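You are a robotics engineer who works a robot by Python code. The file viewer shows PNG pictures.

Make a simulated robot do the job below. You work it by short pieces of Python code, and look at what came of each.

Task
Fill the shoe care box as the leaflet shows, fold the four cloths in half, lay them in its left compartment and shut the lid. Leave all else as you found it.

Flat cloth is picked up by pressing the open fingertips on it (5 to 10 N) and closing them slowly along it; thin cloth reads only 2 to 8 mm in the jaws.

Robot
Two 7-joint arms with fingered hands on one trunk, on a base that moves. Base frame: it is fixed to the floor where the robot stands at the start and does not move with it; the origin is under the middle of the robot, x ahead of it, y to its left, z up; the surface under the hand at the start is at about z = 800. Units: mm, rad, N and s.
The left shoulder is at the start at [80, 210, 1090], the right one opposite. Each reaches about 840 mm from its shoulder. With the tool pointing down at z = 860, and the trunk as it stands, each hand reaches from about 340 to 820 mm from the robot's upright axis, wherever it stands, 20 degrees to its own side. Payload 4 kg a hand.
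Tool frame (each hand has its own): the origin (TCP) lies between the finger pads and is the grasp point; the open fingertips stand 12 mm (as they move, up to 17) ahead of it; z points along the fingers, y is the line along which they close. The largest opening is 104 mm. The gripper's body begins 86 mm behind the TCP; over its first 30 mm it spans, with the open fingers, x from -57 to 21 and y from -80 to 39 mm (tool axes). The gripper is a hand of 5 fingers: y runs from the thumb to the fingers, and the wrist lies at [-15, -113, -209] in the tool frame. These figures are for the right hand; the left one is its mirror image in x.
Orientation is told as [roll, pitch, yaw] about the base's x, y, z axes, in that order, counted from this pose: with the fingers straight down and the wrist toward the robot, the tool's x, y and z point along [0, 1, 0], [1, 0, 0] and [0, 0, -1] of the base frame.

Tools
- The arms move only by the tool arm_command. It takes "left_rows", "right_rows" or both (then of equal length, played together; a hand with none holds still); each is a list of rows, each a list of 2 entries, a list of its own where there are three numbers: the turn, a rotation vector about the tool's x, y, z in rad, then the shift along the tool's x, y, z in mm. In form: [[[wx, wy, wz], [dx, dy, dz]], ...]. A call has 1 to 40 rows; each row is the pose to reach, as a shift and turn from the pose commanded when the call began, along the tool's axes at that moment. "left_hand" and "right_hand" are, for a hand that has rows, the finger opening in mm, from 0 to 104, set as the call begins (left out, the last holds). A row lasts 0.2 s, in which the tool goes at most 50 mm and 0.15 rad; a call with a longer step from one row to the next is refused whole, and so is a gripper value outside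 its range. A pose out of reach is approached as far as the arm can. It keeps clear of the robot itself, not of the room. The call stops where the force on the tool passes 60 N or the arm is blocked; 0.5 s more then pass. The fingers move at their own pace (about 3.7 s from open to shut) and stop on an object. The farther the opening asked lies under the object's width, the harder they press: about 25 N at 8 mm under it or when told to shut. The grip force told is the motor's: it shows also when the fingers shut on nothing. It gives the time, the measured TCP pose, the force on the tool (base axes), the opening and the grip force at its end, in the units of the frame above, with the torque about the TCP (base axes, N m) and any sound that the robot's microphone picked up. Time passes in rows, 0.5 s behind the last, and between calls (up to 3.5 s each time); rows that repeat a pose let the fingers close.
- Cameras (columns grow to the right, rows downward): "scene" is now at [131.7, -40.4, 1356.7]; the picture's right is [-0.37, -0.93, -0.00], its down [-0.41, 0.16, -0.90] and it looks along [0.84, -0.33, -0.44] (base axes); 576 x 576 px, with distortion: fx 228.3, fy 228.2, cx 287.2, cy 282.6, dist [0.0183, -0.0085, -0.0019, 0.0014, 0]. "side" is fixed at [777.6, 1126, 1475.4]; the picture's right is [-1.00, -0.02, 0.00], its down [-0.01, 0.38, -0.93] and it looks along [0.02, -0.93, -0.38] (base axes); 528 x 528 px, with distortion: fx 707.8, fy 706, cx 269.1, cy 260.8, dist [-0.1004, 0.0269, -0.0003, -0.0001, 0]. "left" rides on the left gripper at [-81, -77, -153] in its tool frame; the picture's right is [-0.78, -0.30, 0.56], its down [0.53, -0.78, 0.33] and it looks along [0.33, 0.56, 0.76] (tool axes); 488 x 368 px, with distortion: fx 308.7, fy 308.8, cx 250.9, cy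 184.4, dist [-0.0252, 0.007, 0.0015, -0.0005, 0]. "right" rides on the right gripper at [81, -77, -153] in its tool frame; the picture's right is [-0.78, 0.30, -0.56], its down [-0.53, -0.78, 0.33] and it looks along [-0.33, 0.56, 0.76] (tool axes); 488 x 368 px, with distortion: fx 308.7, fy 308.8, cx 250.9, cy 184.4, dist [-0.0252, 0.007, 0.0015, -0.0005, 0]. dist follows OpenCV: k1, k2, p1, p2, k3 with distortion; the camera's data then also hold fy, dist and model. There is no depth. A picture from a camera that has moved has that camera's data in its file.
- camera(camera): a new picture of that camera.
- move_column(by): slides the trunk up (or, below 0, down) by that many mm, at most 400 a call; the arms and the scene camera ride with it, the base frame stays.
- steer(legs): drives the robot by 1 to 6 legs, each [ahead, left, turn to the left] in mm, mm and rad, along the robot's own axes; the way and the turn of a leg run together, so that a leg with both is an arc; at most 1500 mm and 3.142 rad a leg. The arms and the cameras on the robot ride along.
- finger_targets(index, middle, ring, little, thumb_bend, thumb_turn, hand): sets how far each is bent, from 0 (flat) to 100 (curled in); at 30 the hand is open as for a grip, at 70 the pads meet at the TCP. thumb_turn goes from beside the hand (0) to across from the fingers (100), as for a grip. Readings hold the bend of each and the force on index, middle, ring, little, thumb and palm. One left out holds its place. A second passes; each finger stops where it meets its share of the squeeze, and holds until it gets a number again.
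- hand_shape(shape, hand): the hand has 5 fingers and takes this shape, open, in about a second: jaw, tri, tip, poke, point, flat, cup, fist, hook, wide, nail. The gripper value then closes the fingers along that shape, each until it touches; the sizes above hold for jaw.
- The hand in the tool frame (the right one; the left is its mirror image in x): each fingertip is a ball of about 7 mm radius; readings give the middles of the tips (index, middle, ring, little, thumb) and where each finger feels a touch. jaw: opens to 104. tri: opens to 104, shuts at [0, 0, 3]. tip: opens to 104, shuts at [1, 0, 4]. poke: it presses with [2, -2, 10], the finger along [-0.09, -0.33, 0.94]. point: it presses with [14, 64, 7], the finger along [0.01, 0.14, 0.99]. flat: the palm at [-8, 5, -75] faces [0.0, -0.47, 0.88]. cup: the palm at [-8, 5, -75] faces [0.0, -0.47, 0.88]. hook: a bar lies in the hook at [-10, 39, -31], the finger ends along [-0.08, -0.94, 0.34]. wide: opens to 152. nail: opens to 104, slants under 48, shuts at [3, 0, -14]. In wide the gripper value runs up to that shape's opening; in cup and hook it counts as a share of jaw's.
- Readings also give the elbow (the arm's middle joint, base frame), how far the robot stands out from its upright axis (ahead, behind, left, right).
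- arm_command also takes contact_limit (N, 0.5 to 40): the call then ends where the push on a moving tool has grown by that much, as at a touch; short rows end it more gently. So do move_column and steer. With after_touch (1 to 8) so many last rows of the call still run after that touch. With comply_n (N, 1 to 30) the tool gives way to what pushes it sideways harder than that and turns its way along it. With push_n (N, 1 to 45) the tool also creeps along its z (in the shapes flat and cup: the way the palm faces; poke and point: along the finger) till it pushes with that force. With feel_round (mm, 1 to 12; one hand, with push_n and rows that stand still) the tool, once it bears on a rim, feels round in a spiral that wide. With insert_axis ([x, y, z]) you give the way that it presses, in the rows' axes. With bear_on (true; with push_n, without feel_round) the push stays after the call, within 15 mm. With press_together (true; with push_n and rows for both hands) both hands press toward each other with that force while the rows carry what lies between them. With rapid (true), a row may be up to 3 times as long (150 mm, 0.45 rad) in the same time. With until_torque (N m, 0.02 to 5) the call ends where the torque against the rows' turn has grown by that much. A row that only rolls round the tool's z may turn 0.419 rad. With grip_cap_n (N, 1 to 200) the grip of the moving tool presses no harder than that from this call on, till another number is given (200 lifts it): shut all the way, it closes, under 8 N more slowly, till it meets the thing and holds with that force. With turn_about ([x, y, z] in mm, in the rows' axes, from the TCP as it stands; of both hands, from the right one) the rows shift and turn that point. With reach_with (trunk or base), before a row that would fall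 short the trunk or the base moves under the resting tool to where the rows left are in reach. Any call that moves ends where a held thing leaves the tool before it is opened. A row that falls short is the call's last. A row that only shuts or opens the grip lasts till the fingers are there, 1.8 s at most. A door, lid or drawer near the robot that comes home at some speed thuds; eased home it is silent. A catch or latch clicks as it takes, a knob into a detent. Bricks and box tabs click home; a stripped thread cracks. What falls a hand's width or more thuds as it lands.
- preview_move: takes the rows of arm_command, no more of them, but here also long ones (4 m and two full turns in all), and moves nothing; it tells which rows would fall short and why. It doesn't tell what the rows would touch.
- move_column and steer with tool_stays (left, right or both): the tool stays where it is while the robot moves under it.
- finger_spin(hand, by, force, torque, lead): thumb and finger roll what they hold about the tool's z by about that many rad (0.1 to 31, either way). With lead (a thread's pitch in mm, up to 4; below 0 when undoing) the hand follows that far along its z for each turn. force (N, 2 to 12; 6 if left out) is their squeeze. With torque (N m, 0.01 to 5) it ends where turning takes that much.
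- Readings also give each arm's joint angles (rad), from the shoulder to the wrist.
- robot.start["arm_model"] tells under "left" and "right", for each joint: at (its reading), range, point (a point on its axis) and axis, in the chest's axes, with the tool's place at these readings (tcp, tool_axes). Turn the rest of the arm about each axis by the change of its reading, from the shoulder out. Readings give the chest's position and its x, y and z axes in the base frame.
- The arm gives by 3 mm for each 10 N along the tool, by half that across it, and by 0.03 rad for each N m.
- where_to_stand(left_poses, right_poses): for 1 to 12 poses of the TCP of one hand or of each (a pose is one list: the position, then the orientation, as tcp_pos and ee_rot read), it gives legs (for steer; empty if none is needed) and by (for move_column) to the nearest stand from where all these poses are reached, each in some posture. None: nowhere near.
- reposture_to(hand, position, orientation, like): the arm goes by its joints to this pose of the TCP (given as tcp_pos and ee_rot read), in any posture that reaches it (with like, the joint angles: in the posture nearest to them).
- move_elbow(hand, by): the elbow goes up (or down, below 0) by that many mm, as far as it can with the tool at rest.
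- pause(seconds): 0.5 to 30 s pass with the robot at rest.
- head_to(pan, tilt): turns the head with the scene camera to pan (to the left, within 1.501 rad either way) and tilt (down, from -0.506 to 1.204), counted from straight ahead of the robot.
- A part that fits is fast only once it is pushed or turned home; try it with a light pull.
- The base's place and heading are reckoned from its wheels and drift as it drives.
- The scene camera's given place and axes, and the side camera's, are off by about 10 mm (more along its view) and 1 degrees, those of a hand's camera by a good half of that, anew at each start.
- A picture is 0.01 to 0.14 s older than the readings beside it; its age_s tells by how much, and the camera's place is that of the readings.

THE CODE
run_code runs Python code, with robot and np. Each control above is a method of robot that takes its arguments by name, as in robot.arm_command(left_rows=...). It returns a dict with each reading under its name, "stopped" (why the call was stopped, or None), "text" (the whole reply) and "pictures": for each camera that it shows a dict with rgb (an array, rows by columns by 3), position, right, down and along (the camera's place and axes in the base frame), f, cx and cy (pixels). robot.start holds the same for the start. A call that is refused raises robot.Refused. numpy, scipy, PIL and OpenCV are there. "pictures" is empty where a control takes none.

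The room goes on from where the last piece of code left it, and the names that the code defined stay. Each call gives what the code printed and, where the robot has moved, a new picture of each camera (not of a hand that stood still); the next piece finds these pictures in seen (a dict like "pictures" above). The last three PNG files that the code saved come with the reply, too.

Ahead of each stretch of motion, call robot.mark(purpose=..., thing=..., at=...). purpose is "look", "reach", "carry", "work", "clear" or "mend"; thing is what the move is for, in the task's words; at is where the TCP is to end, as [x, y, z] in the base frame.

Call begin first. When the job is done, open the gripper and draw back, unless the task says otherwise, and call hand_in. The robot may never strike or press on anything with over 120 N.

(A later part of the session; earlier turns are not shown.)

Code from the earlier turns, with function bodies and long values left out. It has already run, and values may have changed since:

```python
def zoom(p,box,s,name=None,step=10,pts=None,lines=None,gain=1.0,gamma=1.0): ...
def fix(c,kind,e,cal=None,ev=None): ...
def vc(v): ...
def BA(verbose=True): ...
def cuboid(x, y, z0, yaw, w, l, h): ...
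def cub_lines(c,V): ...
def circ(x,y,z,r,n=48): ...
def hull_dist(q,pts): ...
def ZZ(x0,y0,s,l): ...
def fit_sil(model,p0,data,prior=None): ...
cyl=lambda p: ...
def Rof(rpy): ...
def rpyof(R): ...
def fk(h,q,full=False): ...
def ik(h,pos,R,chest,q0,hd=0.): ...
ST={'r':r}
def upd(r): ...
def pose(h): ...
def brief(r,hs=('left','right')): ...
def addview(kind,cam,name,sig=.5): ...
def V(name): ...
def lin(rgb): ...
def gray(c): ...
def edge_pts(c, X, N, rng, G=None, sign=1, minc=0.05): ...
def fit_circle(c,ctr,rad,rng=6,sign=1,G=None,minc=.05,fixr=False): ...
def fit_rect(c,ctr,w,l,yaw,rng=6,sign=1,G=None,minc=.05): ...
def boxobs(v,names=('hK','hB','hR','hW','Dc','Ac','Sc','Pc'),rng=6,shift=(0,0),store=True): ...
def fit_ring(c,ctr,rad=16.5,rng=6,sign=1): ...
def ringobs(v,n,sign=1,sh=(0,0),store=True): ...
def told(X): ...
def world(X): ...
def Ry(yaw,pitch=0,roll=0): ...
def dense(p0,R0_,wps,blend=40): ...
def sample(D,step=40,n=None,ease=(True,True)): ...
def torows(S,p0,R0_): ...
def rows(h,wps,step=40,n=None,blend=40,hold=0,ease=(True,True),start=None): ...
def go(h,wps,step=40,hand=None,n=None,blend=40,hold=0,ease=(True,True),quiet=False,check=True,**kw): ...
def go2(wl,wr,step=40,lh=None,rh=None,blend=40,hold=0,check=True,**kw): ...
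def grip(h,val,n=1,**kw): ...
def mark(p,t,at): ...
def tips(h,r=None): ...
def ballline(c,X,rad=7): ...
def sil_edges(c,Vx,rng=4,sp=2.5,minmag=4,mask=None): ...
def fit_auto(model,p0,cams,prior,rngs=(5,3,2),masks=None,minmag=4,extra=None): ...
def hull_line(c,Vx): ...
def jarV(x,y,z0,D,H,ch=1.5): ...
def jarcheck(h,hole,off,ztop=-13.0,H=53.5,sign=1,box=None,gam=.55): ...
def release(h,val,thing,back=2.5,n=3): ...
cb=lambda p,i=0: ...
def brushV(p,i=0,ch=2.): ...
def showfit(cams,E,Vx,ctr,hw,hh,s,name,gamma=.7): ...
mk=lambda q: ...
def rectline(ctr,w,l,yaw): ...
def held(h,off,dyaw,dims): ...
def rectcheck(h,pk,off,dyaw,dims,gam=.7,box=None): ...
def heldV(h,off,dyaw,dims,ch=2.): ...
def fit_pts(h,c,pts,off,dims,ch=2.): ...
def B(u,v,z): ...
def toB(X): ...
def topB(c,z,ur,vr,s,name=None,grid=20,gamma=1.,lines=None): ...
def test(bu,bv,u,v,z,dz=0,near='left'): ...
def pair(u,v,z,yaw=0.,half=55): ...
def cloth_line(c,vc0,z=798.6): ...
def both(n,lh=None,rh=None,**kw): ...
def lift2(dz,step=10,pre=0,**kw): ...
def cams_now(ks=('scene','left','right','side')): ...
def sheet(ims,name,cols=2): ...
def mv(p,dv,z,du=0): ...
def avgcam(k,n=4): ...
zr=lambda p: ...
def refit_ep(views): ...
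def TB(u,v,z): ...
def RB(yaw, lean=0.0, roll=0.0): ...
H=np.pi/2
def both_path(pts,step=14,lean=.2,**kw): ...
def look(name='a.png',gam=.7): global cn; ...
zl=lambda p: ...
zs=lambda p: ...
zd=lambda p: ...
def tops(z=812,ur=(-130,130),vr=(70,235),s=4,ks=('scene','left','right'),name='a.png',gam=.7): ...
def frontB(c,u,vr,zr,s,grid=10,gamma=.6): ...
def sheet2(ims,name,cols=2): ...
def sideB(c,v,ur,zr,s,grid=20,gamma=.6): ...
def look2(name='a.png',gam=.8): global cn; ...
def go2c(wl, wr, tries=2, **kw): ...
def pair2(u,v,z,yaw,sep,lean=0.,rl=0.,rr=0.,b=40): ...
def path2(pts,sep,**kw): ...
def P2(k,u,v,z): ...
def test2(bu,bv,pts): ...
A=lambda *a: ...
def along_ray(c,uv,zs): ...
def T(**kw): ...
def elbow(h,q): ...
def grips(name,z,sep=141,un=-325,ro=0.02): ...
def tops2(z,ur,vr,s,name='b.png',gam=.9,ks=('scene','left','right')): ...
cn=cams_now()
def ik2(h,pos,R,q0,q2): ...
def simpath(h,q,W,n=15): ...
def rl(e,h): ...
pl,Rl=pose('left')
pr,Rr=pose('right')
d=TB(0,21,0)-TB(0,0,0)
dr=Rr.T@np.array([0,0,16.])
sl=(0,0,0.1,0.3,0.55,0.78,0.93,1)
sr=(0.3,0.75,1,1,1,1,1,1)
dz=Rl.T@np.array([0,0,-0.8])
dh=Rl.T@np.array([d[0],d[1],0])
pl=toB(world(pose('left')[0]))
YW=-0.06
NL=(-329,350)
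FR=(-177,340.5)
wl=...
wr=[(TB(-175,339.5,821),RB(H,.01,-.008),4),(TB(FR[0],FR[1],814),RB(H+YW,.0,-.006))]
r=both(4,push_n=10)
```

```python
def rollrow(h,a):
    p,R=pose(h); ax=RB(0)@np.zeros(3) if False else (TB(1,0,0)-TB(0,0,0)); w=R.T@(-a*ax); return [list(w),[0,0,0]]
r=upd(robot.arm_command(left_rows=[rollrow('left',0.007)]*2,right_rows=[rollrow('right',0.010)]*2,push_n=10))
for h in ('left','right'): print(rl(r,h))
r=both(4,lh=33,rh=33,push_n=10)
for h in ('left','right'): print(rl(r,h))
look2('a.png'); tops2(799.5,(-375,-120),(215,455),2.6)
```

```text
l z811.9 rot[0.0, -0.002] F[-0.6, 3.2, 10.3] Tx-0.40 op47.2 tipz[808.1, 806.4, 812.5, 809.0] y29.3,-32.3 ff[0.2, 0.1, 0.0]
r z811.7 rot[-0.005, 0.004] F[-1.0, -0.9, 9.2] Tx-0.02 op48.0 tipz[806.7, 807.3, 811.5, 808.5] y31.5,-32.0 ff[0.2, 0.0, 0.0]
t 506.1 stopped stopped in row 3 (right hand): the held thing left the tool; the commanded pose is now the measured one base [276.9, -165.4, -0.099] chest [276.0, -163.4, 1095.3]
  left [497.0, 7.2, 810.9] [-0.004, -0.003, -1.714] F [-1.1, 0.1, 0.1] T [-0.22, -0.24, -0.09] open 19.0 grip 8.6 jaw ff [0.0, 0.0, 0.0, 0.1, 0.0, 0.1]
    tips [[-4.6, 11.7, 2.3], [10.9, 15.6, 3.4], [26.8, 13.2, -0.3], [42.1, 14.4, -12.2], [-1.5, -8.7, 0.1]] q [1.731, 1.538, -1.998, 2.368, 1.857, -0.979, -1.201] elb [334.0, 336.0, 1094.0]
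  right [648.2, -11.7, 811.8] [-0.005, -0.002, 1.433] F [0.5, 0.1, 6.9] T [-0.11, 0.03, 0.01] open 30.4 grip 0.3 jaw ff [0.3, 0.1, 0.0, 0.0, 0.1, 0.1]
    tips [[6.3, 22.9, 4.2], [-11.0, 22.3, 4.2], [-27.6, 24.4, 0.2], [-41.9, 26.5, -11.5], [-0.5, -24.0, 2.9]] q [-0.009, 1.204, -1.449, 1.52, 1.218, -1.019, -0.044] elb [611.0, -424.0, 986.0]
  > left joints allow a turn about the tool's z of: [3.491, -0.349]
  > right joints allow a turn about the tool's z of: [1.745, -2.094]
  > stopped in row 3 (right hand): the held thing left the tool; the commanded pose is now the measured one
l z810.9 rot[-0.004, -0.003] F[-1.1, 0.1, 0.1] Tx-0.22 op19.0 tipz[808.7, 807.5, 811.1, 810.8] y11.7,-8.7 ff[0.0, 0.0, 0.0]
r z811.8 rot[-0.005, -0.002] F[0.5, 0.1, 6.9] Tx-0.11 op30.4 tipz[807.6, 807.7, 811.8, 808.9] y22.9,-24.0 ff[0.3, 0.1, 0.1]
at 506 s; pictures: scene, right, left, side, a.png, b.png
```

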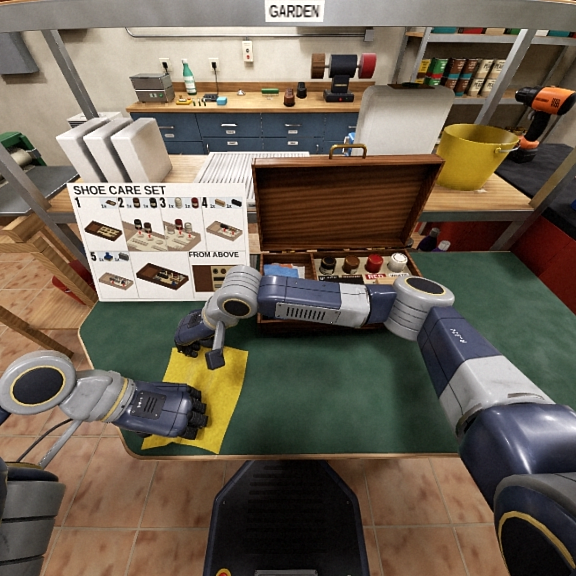

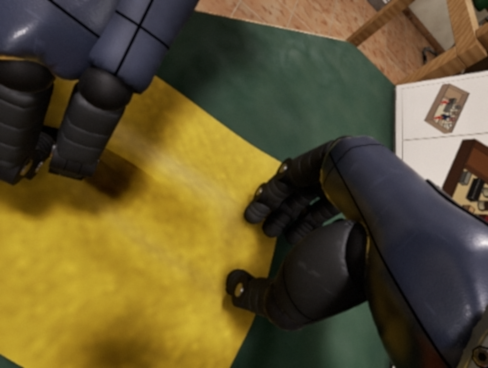

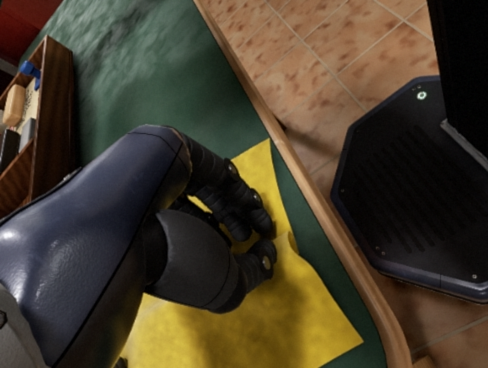

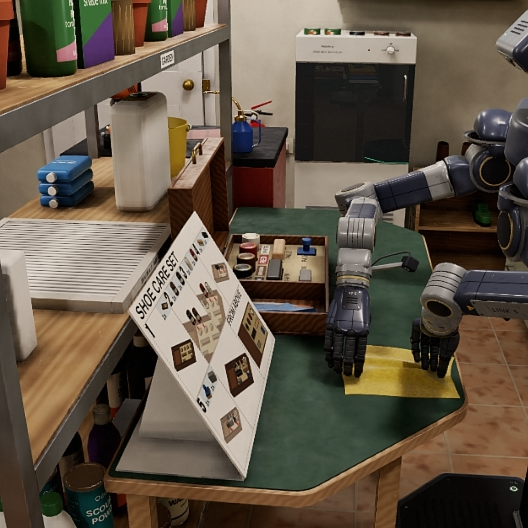

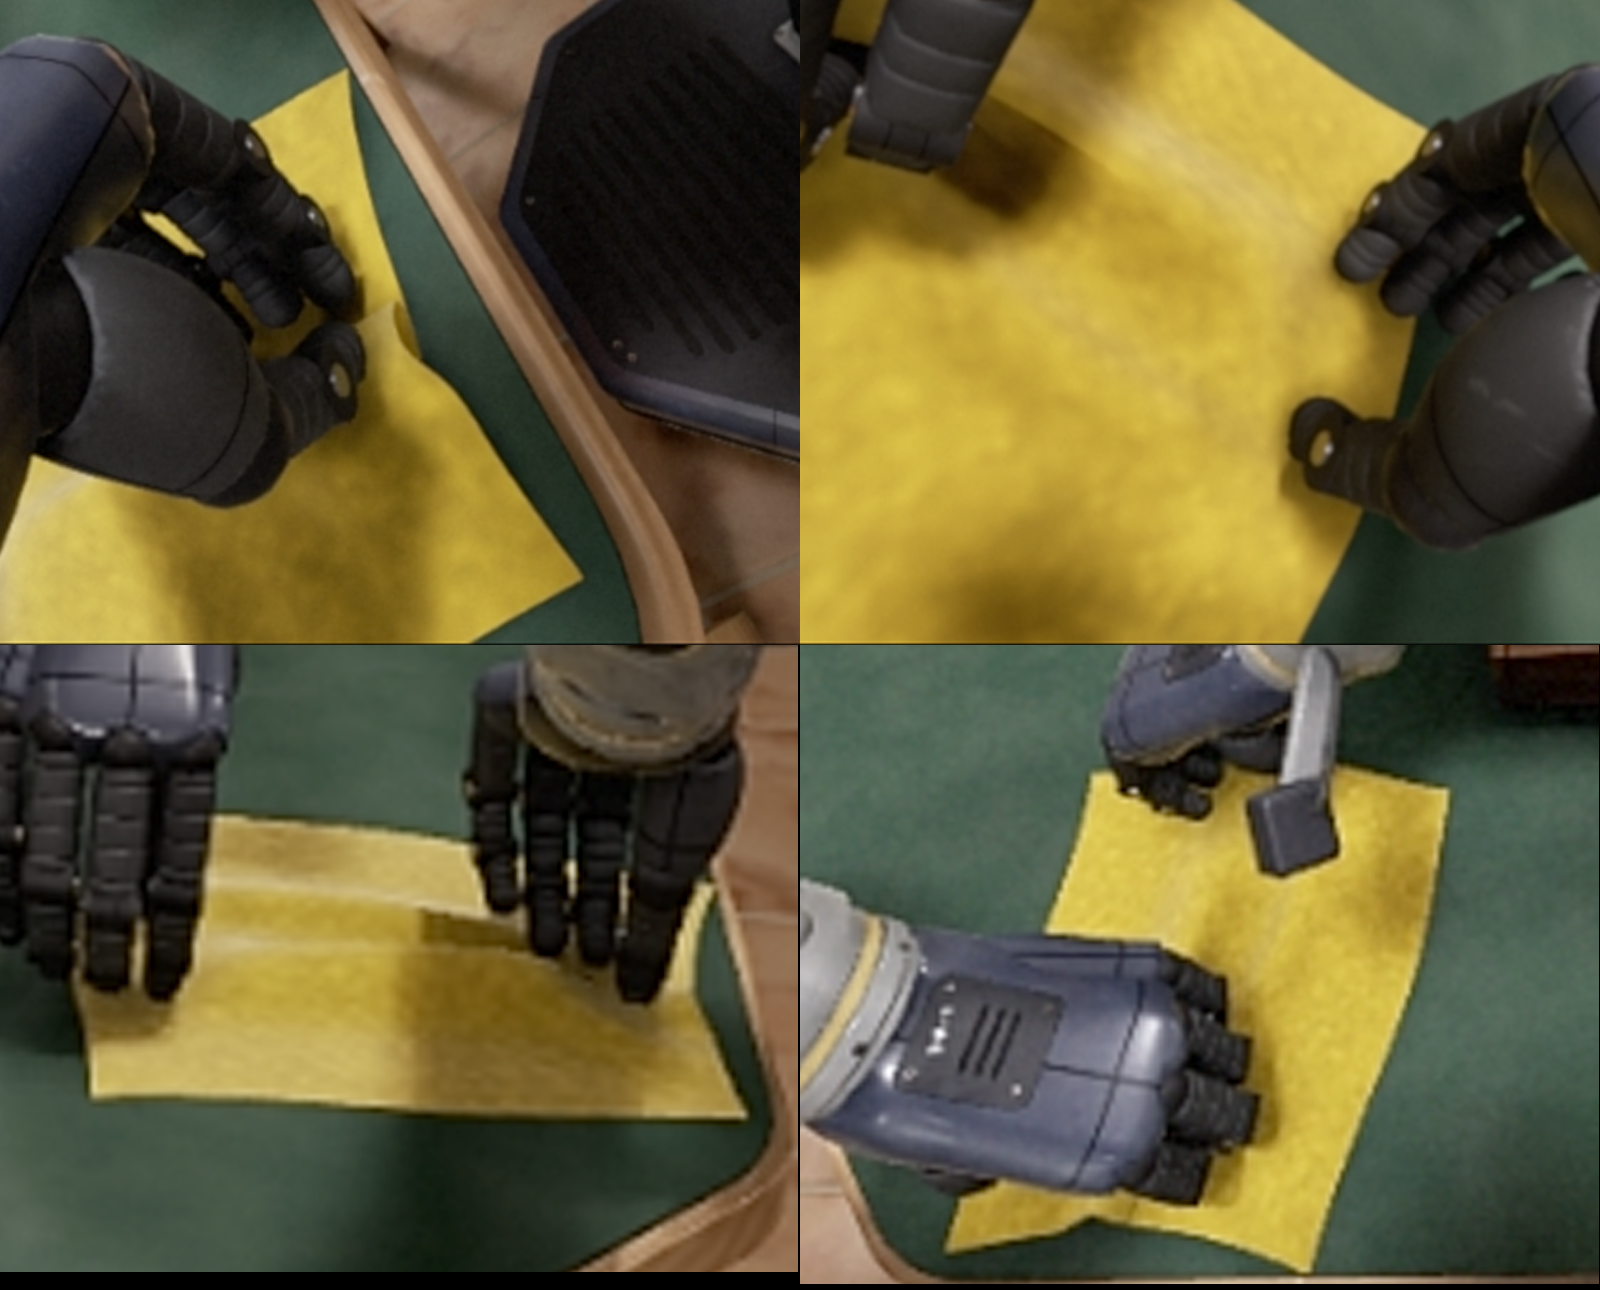

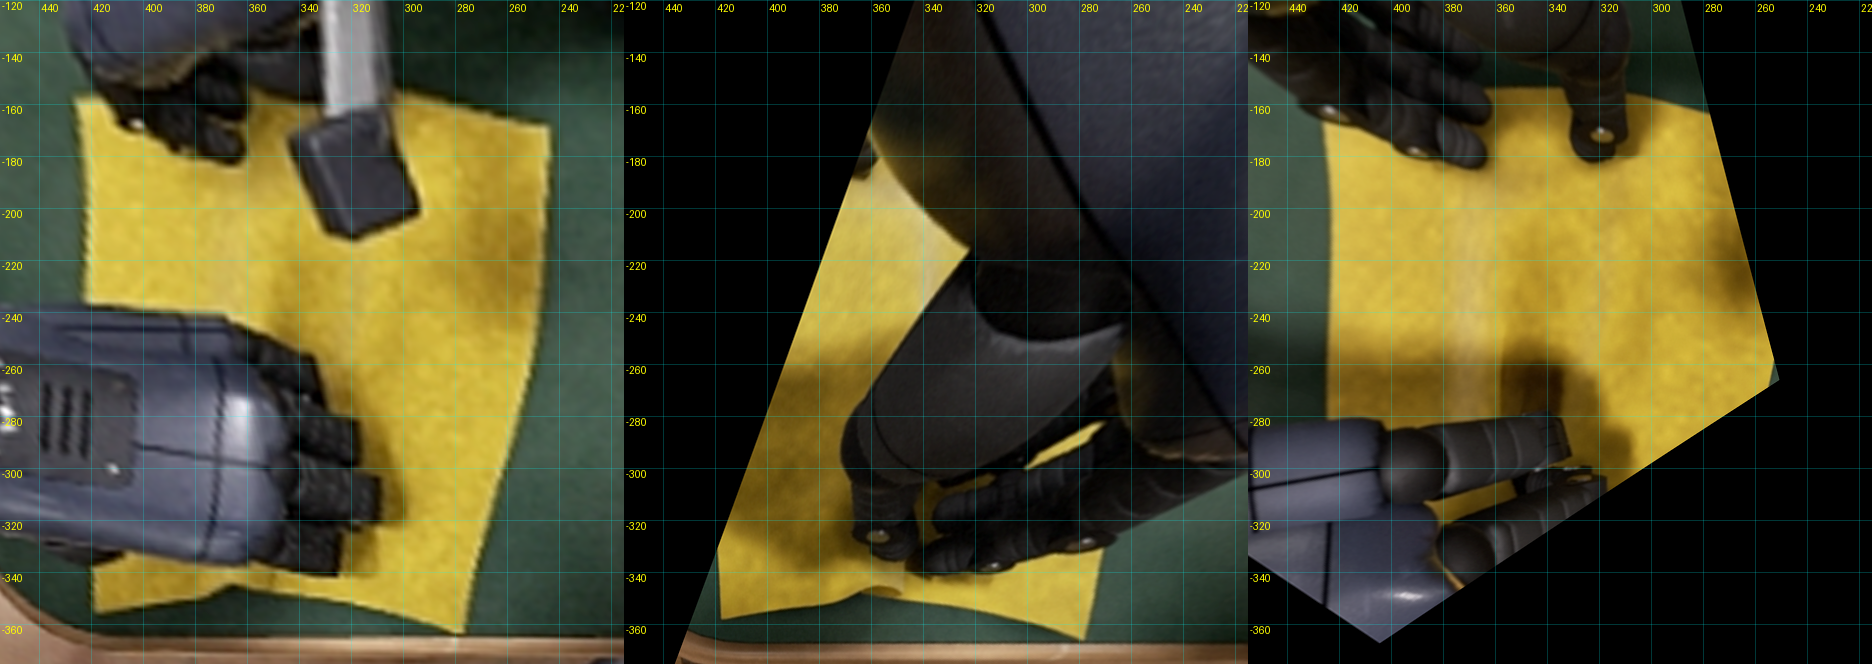

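```python
sheet2([zoom(cn['left'],(235,195,325,285),9,step=0,gamma=.7),zoom(cn['side'],(395,340,470,415),10.8,step=0,gamma=.7),zoom(cn['scene'],(150,405,215,470),12.4,step=0,gamma=.7),zoom(cn['right'],(0,110,130,240),6.2,step=0,gamma=.6)],'a.png')
print(ST['r']['left_bend'])
```

```text
[69.0, 64.0, 66.0, 66.0, 65.0, 100.0]
at 506 s; pictures: a.png
```

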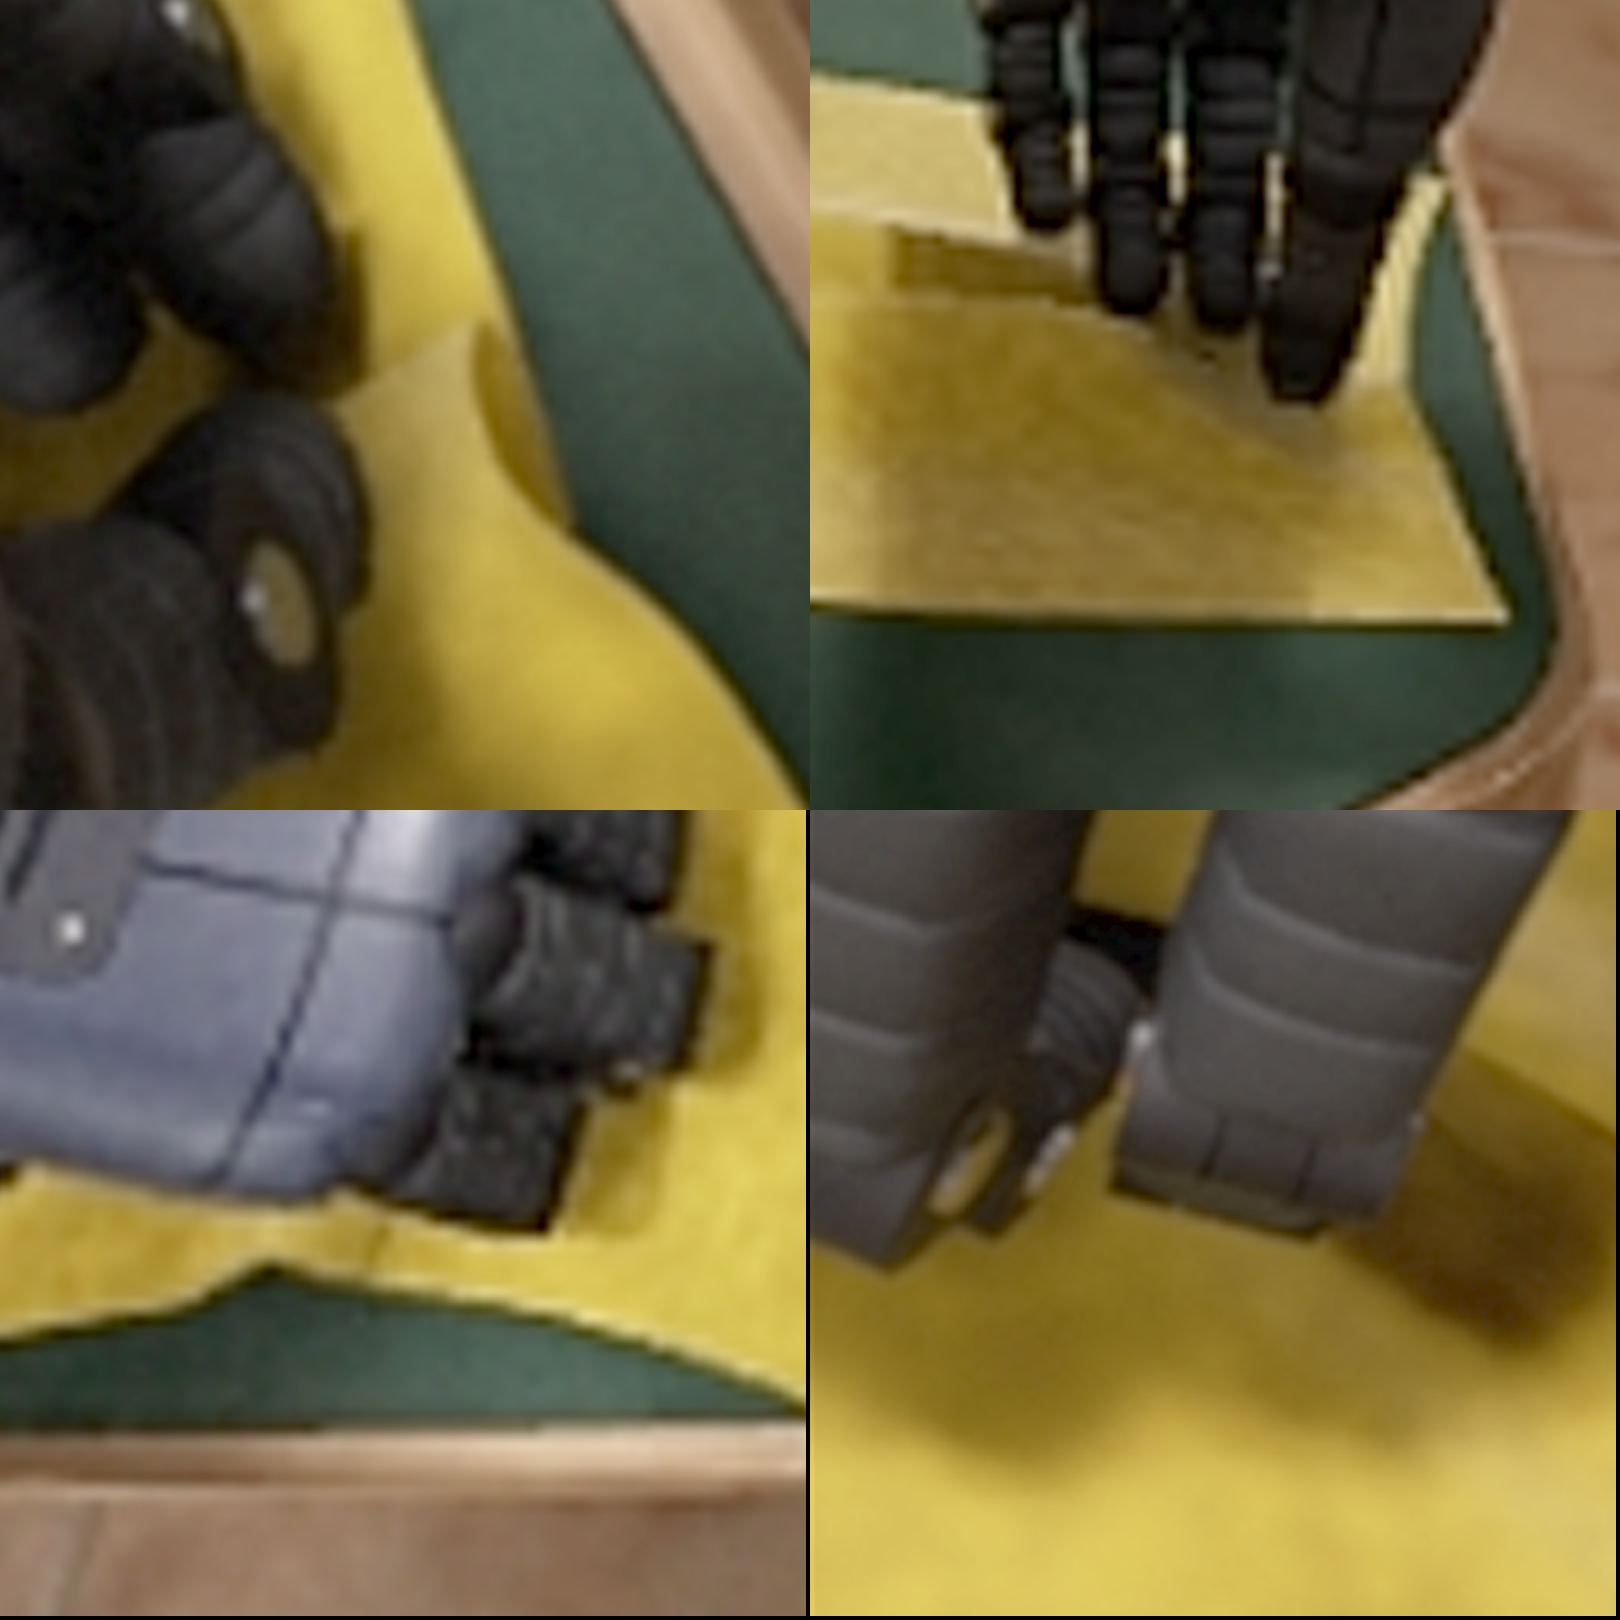

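```python
mark('mend','yellow cloth',pose('left')[0])
r=both(6,lh=62,rh=48,push_n=6)
for h in ('left','right'): print(rl(r,h))
look2('a.png'); tops2(799.5,(-375,-120),(215,455),2.6)
```

```text
t 509.9 stopped None base [276.8, -165.4, -0.099] chest [275.4, -163.6, 1095.4]
  left [496.2, 6.4, 811.9] [-0.003, -0.009, -1.714] F [-2.4, 1.1, 6.2] T [-0.27, -0.25, -0.11] open 60.4 grip 0.1 jaw ff [0.0, 0.0, 0.0, 0.0, 0.1, 0.0]
    tips [[-6.4, 38.0, 3.7], [10.3, 38.9, 4.1], [27.4, 38.5, 0.5], [41.8, 41.0, -11.6], [-0.2, -36.3, 3.9]] q [1.735, 1.536, -1.997, 2.368, 1.862, -0.983, -1.206] elb [333.0, 335.0, 1093.0]
  right [647.8, -12.1, 811.4] [-0.005, -0.002, 1.433] F [-0.8, -0.9, 7.2] T [0.06, -0.19, -0.08] open 48.4 grip 0.0 jaw ff [0.1, 0.0, 0.1, 0.1, 0.0, 0.0]
    tips [[5.6, 30.9, 3.6], [-10.6, 32.6, 3.8], [-27.8, 31.9, 0.9], [-43.1, 32.6, -13.1], [0.6, -30.6, 2.0]] q [-0.007, 1.203, -1.449, 1.52, 1.216, -1.019, -0.045] elb [611.0, -424.0, 985.0]
  > left joints allow a turn about the tool's z of: [3.491, -0.524]
  > right joints allow a turn about the tool's z of: [1.745, -2.094]
l z811.9 rot[-0.003, -0.009] F[-2.4, 1.1, 6.2] Tx-0.27 op60.4 tipz[808.6, 808.1, 811.7, 807.7] y38.0,-36.3 ff[0.0, 0.0, 0.1]
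r z811.4 rot[-0.005, -0.002] F[-0.8, -0.9, 7.2] Tx0.06 op48.4 tipz[807.8, 807.7, 810.7, 809.3] y30.9,-30.6 ff[0.1, 0.0, 0.0]
at 510 s; pictures: scene, right, left, side, a.png, b.png
```

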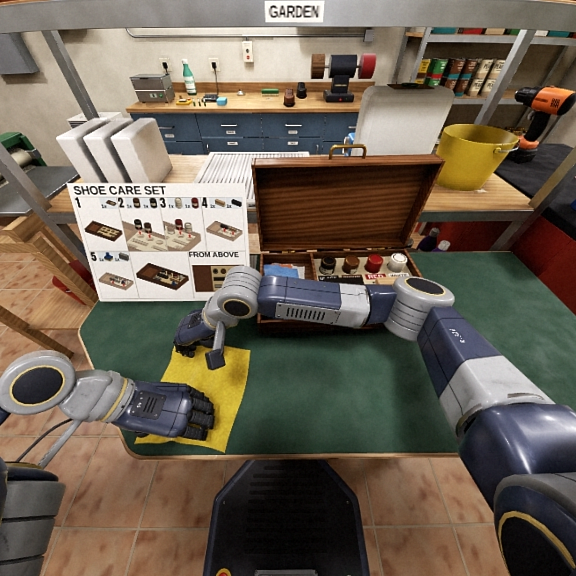

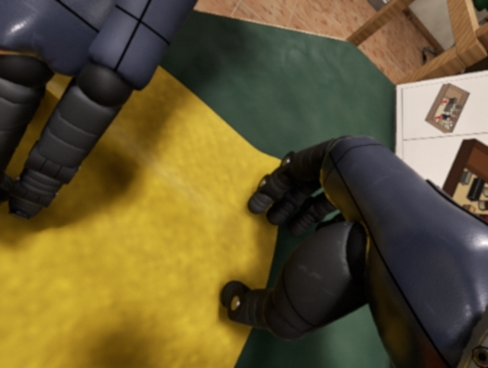

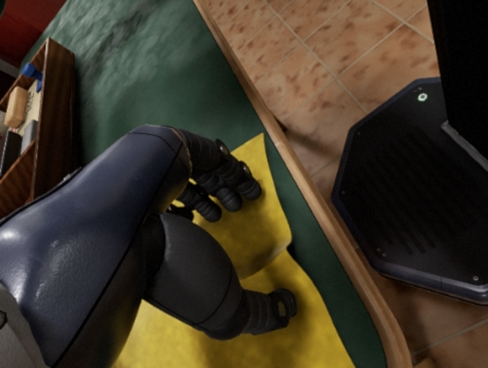

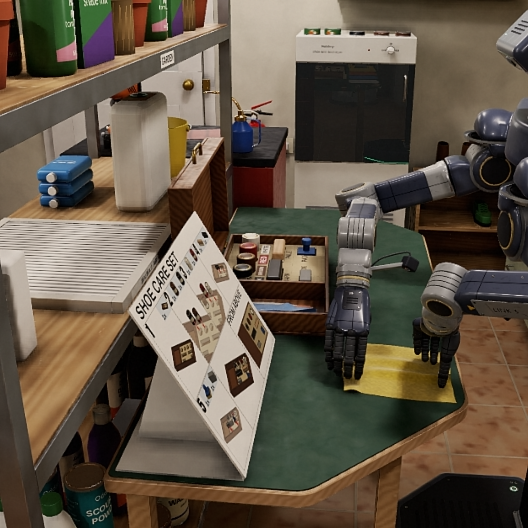

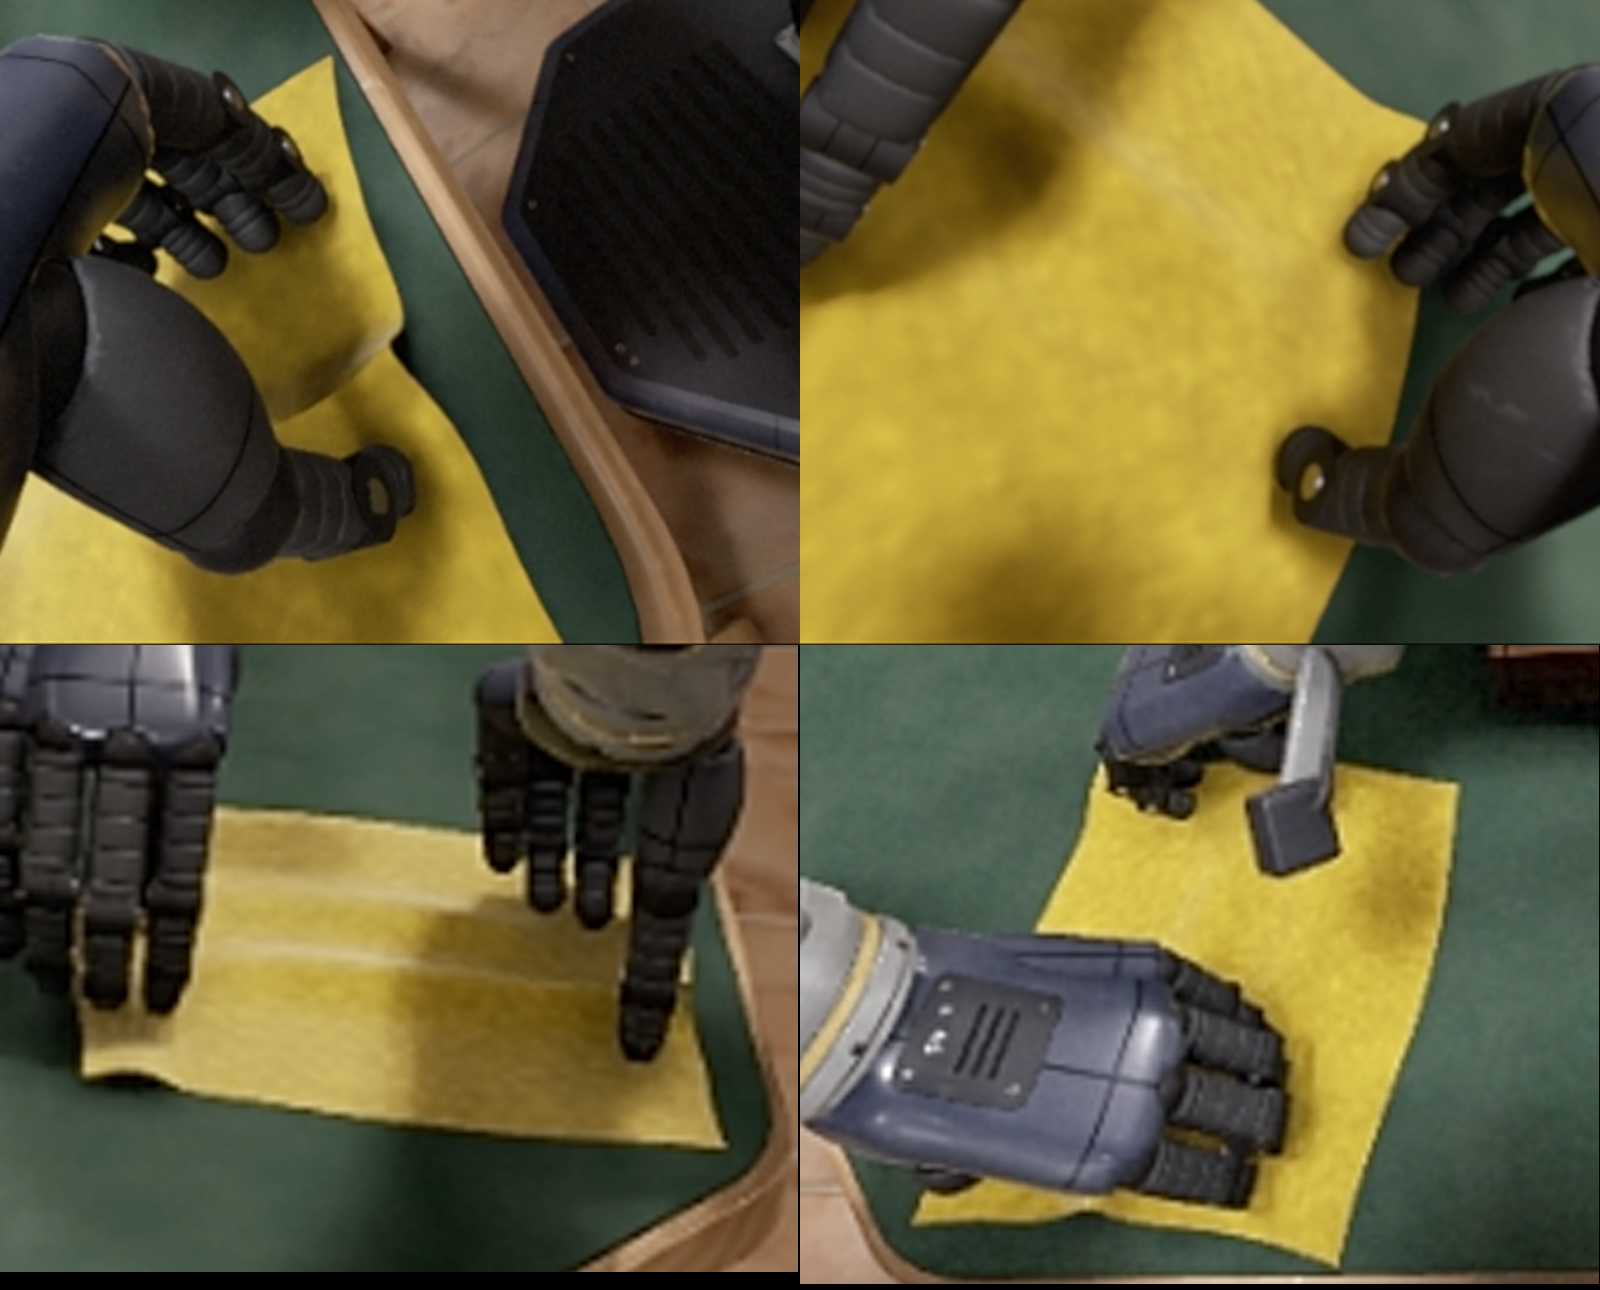

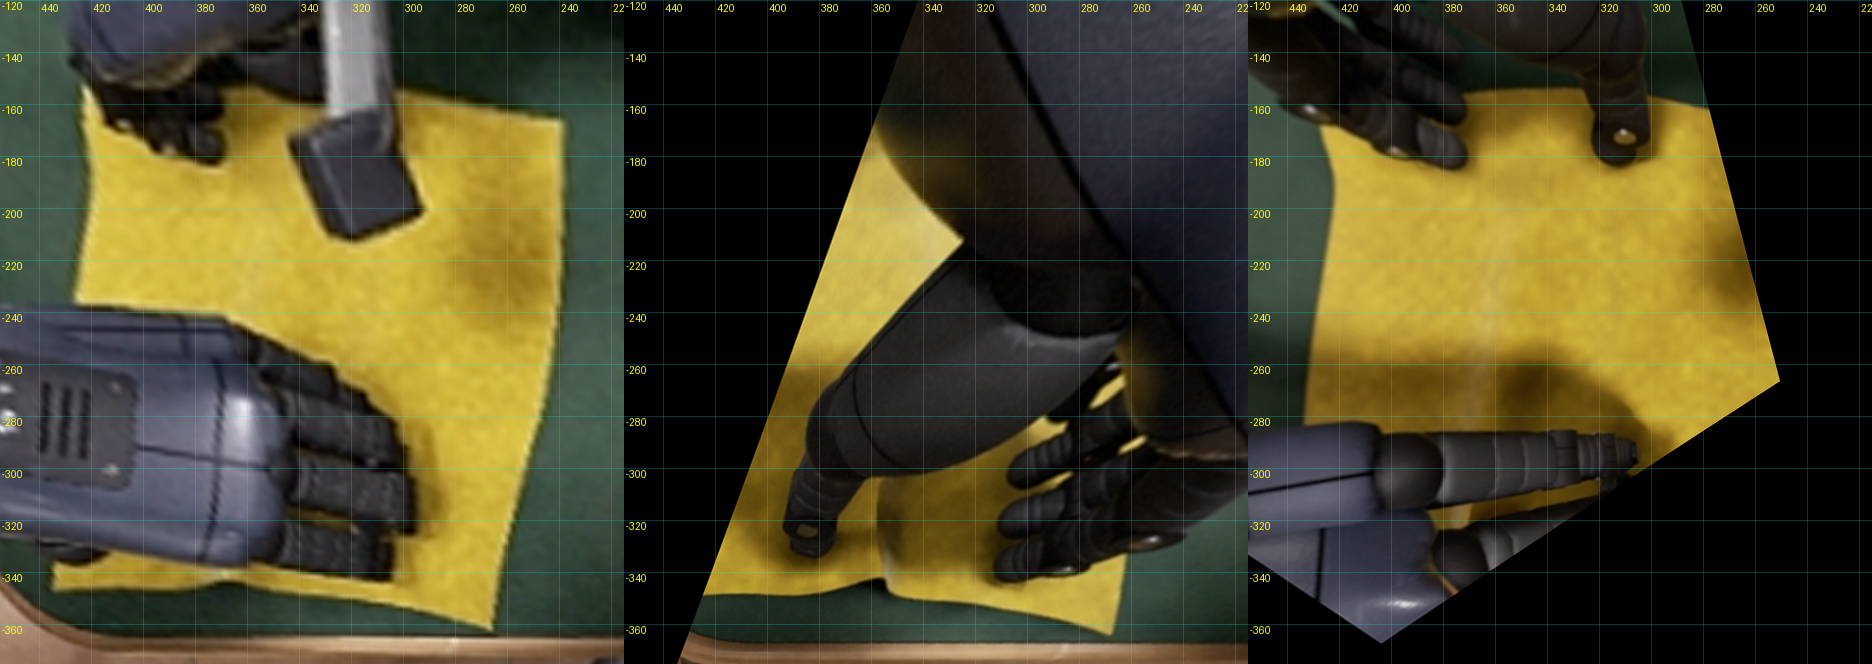

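```python
pl,Rl=pose('left'); pr,Rr=pose('right')
tip=np.array([2,38.5,4.]); Pt=pl+Rl@tip
R2=RB(-H-.06,0,-.075); dv=TB(0,1,0)-TB(0,0,0)
W=[(Pt-R2@tip,R2,3),(Pt-R2@tip-18*dv,R2)]
mark('mend','yellow cloth',W[-1][0])
r=go2(W,[(pr+[0,0,18],Rr)],step=5)
for h in ('left','right'): print(rl(r,h))
look2('a.png'); tops2(799.5,(-375,-120),(215,455),2.6)
```

```text
rows 12
t 512.9 stopped None base [276.9, -165.4, -0.099] chest [276.3, -162.8, 1095.4]
  left [495.8, -10.7, 814.6] [-0.005, 0.077, -1.717] F [-0.3, 4.2, 5.8] T [-0.24, -0.13, -0.1] open 61.6 grip 0.0 jaw ff [0.0, 0.0, 0.0, 0.0, 0.0, 0.0]
    tips [[-6.4, 38.0, 3.7], [11.4, 39.2, 3.1], [27.4, 38.5, 0.5], [41.8, 41.0, -11.6], [0.5, -38.9, 2.7]] q [1.571, 1.564, -1.974, 2.438, 1.714, -0.925, -0.922] elb [383.0, 338.0, 1101.0]
  right [647.8, -11.8, 827.4] [-0.004, 0.002, 1.435] F [-1.6, -0.7, 1.9] T [-0.05, -0.09, -0.12] open 47.8 grip 0.1 jaw ff [0.0, 0.0, 0.0, 0.0, 0.1, 0.0]
    tips [[5.6, 30.9, 3.6], [-11.0, 30.9, 4.1], [-27.8, 31.9, 0.9], [-43.1, 32.6, -13.1], [-0.1, -31.5, 2.4]] q [-0.012, 1.23, -1.421, 1.532, 1.237, -1.054, -0.033] elb [614.0, -423.0, 993.0]
  > left joints allow a turn about the tool's z of: [1.396, -0.175]
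  > right joints allow a turn about the tool's z of: [1.571, -1.92]
l z814.6 rot[-0.005, 0.077] F[-0.3, 4.2, 5.8] Tx-0.24 op61.6 tipz[808.0, 808.4, 811.0, 814.9] y38.0,-38.9 ff[0.0, 0.0, 0.0]
r z827.4 rot[-0.004, 0.002] F[-1.6, -0.7, 1.9] Tx-0.05 op47.8 tipz[823.7, 823.3, 826.5, 825.1] y30.9,-31.5 ff[0.0, 0.0, 0.1]
at 513 s; pictures: scene, right, left, side, a.png, b.png
```

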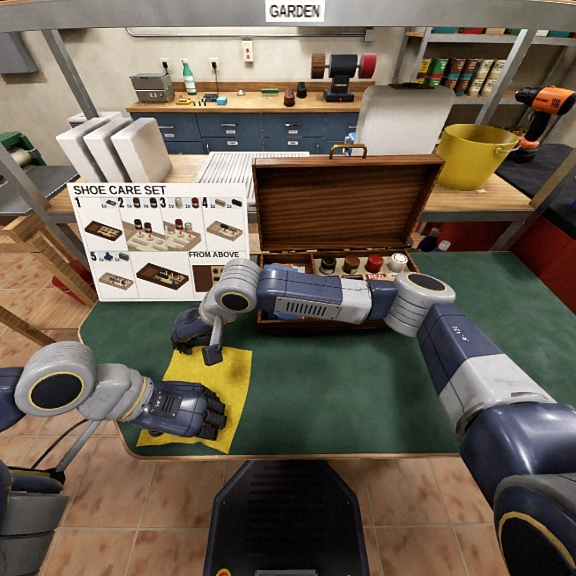

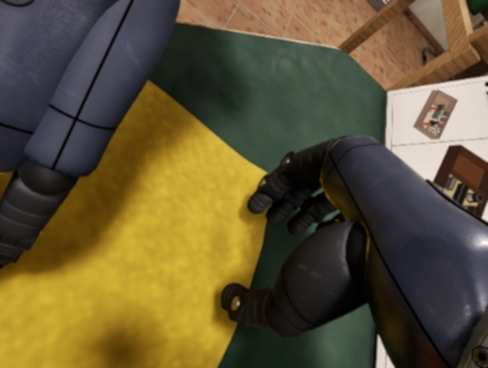

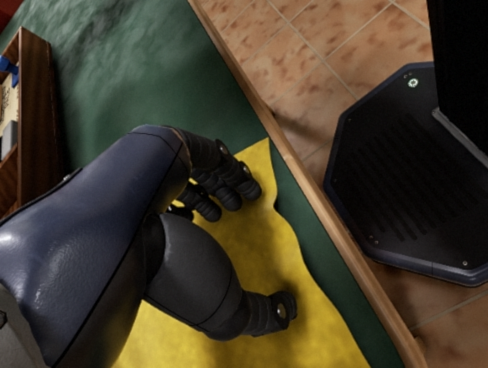

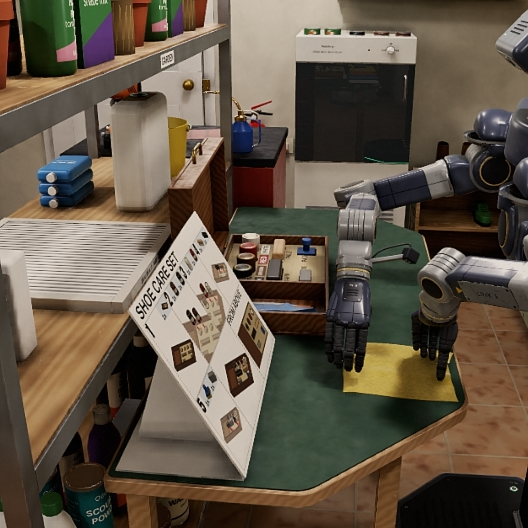

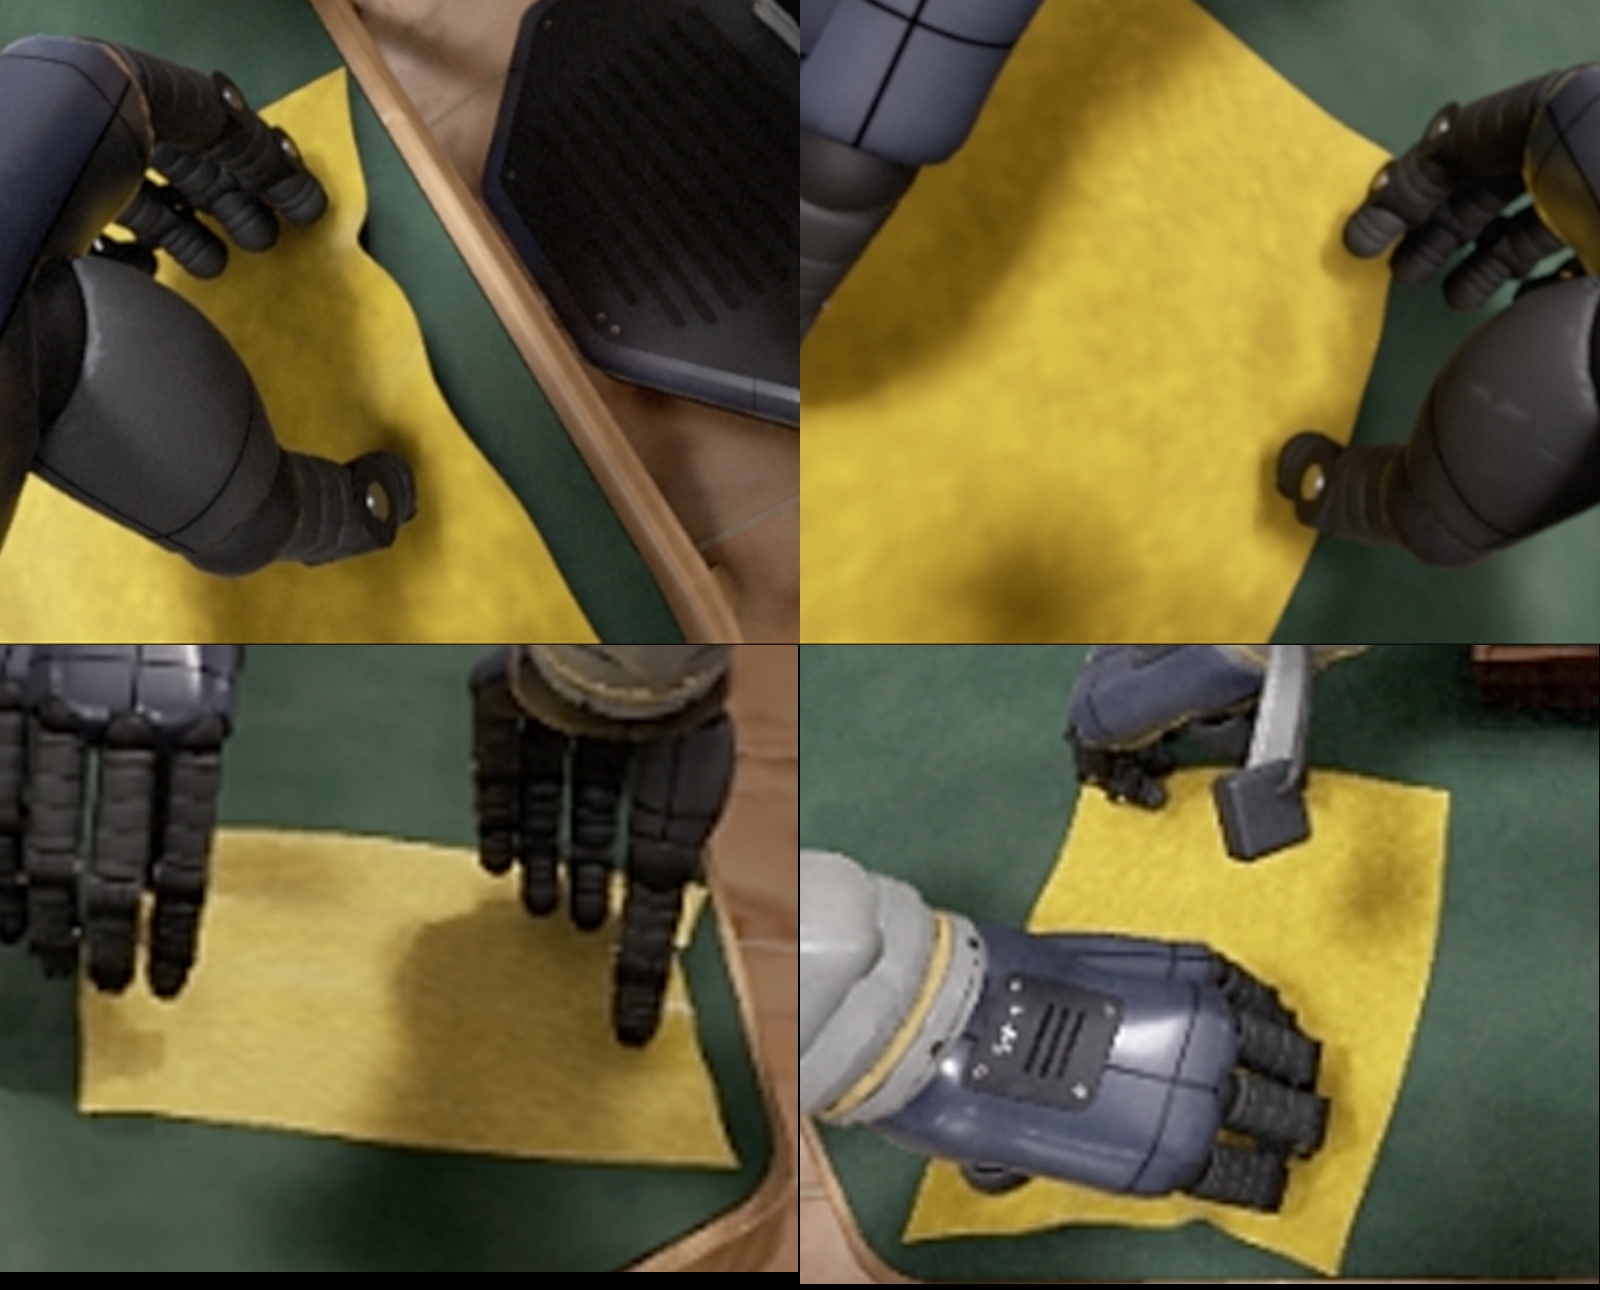

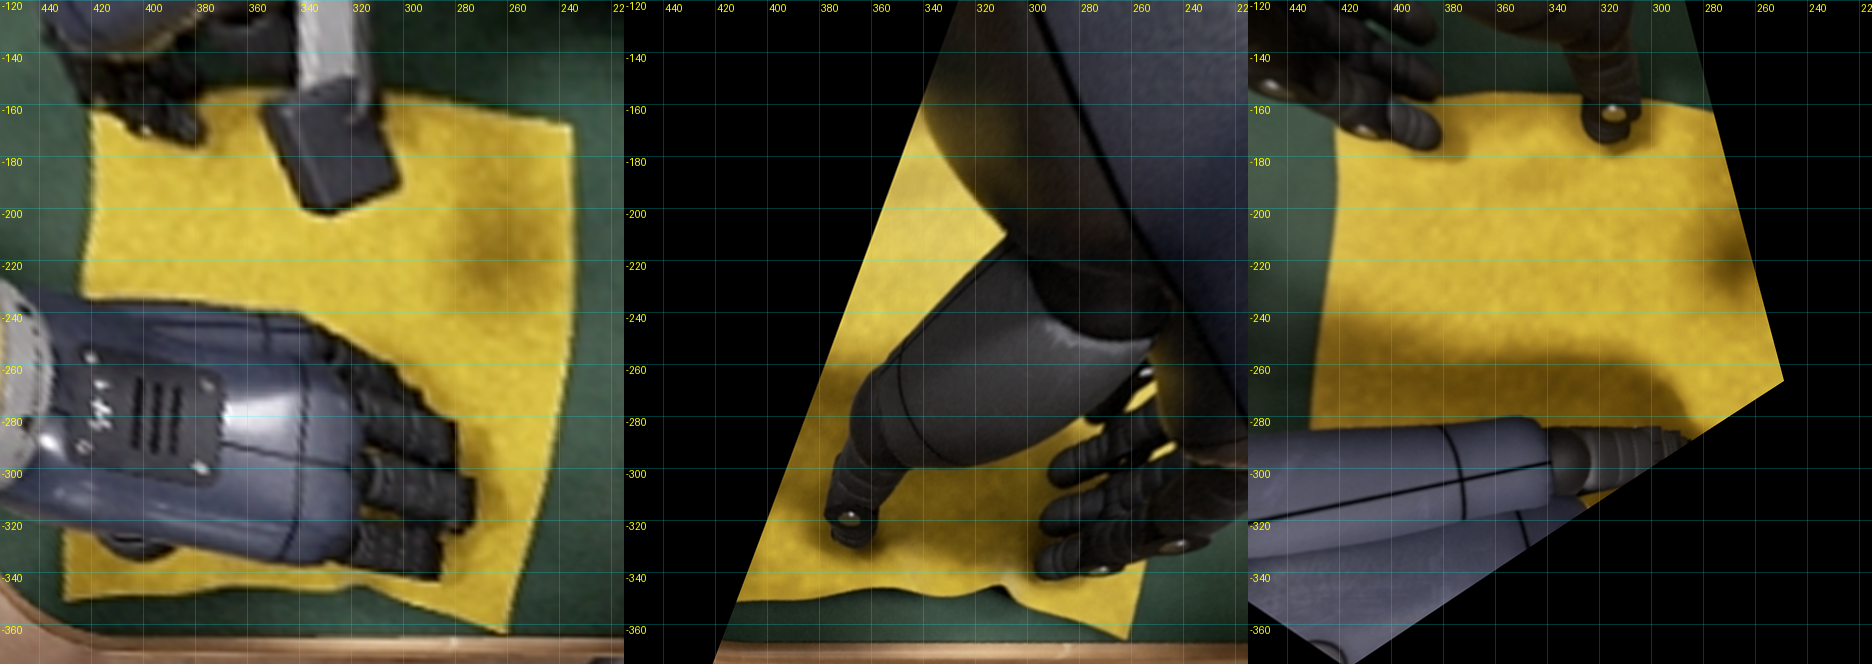

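```python
pl,Rl=pose('left')
tip=np.array([-6.4,38.,3.7]); Pt=pl+Rl@tip
R2=RB(-H-.06,0.07,-.075); du=TB(1,0,0)-TB(0,0,0)
W=[(Pt-R2@tip,R2,2),(Pt-R2@tip-11*dv+2*du,R2)]
mark('mend','yellow cloth',W[-1][0])
r=go('left',W,step=5)
print(rl(r,'left'))
look2('a.png'); tops2(799.5,(-375,-120),(215,455),2.6)
```

```text
rows 9
t 515.0 stopped None base [276.8, -165.4, -0.097] chest [276.1, -162.7, 1095.3]
  left [495.8, -21.4, 814.8] [0.063, 0.079, -1.71] F [-0.9, 4.9, 7.1] T [-0.3, 0.06, -0.18] open 60.8 grip 0.0 jaw ff [0.5, 0.1, 0.0, 0.0, 0.0, 0.1]
    tips [[-6.8, 38.2, 4.3], [10.9, 38.0, 3.6], [27.4, 38.5, 0.5], [41.8, 41.0, -11.6], [0.5, -38.9, 2.7]] q [1.569, 1.548, -2.0, 2.492, 1.587, -0.873, -0.85] elb [383.0, 338.0, 1097.0]
  > left_touch: [[-9.7, 38.8, 11.3], -, -, -, -]
  > left joints allow a turn about the tool's z of: [1.396, 0.0]
l z814.8 rot[0.063, 0.079] F[-0.9, 4.9, 7.1] Tx-0.30 op60.8 tipz[807.1, 808.9, 813.0, 815.2] y38.2,-38.9 ff[0.5, 0.1, 0.0]
at 515 s; pictures: scene, left, side, a.png, b.png
```

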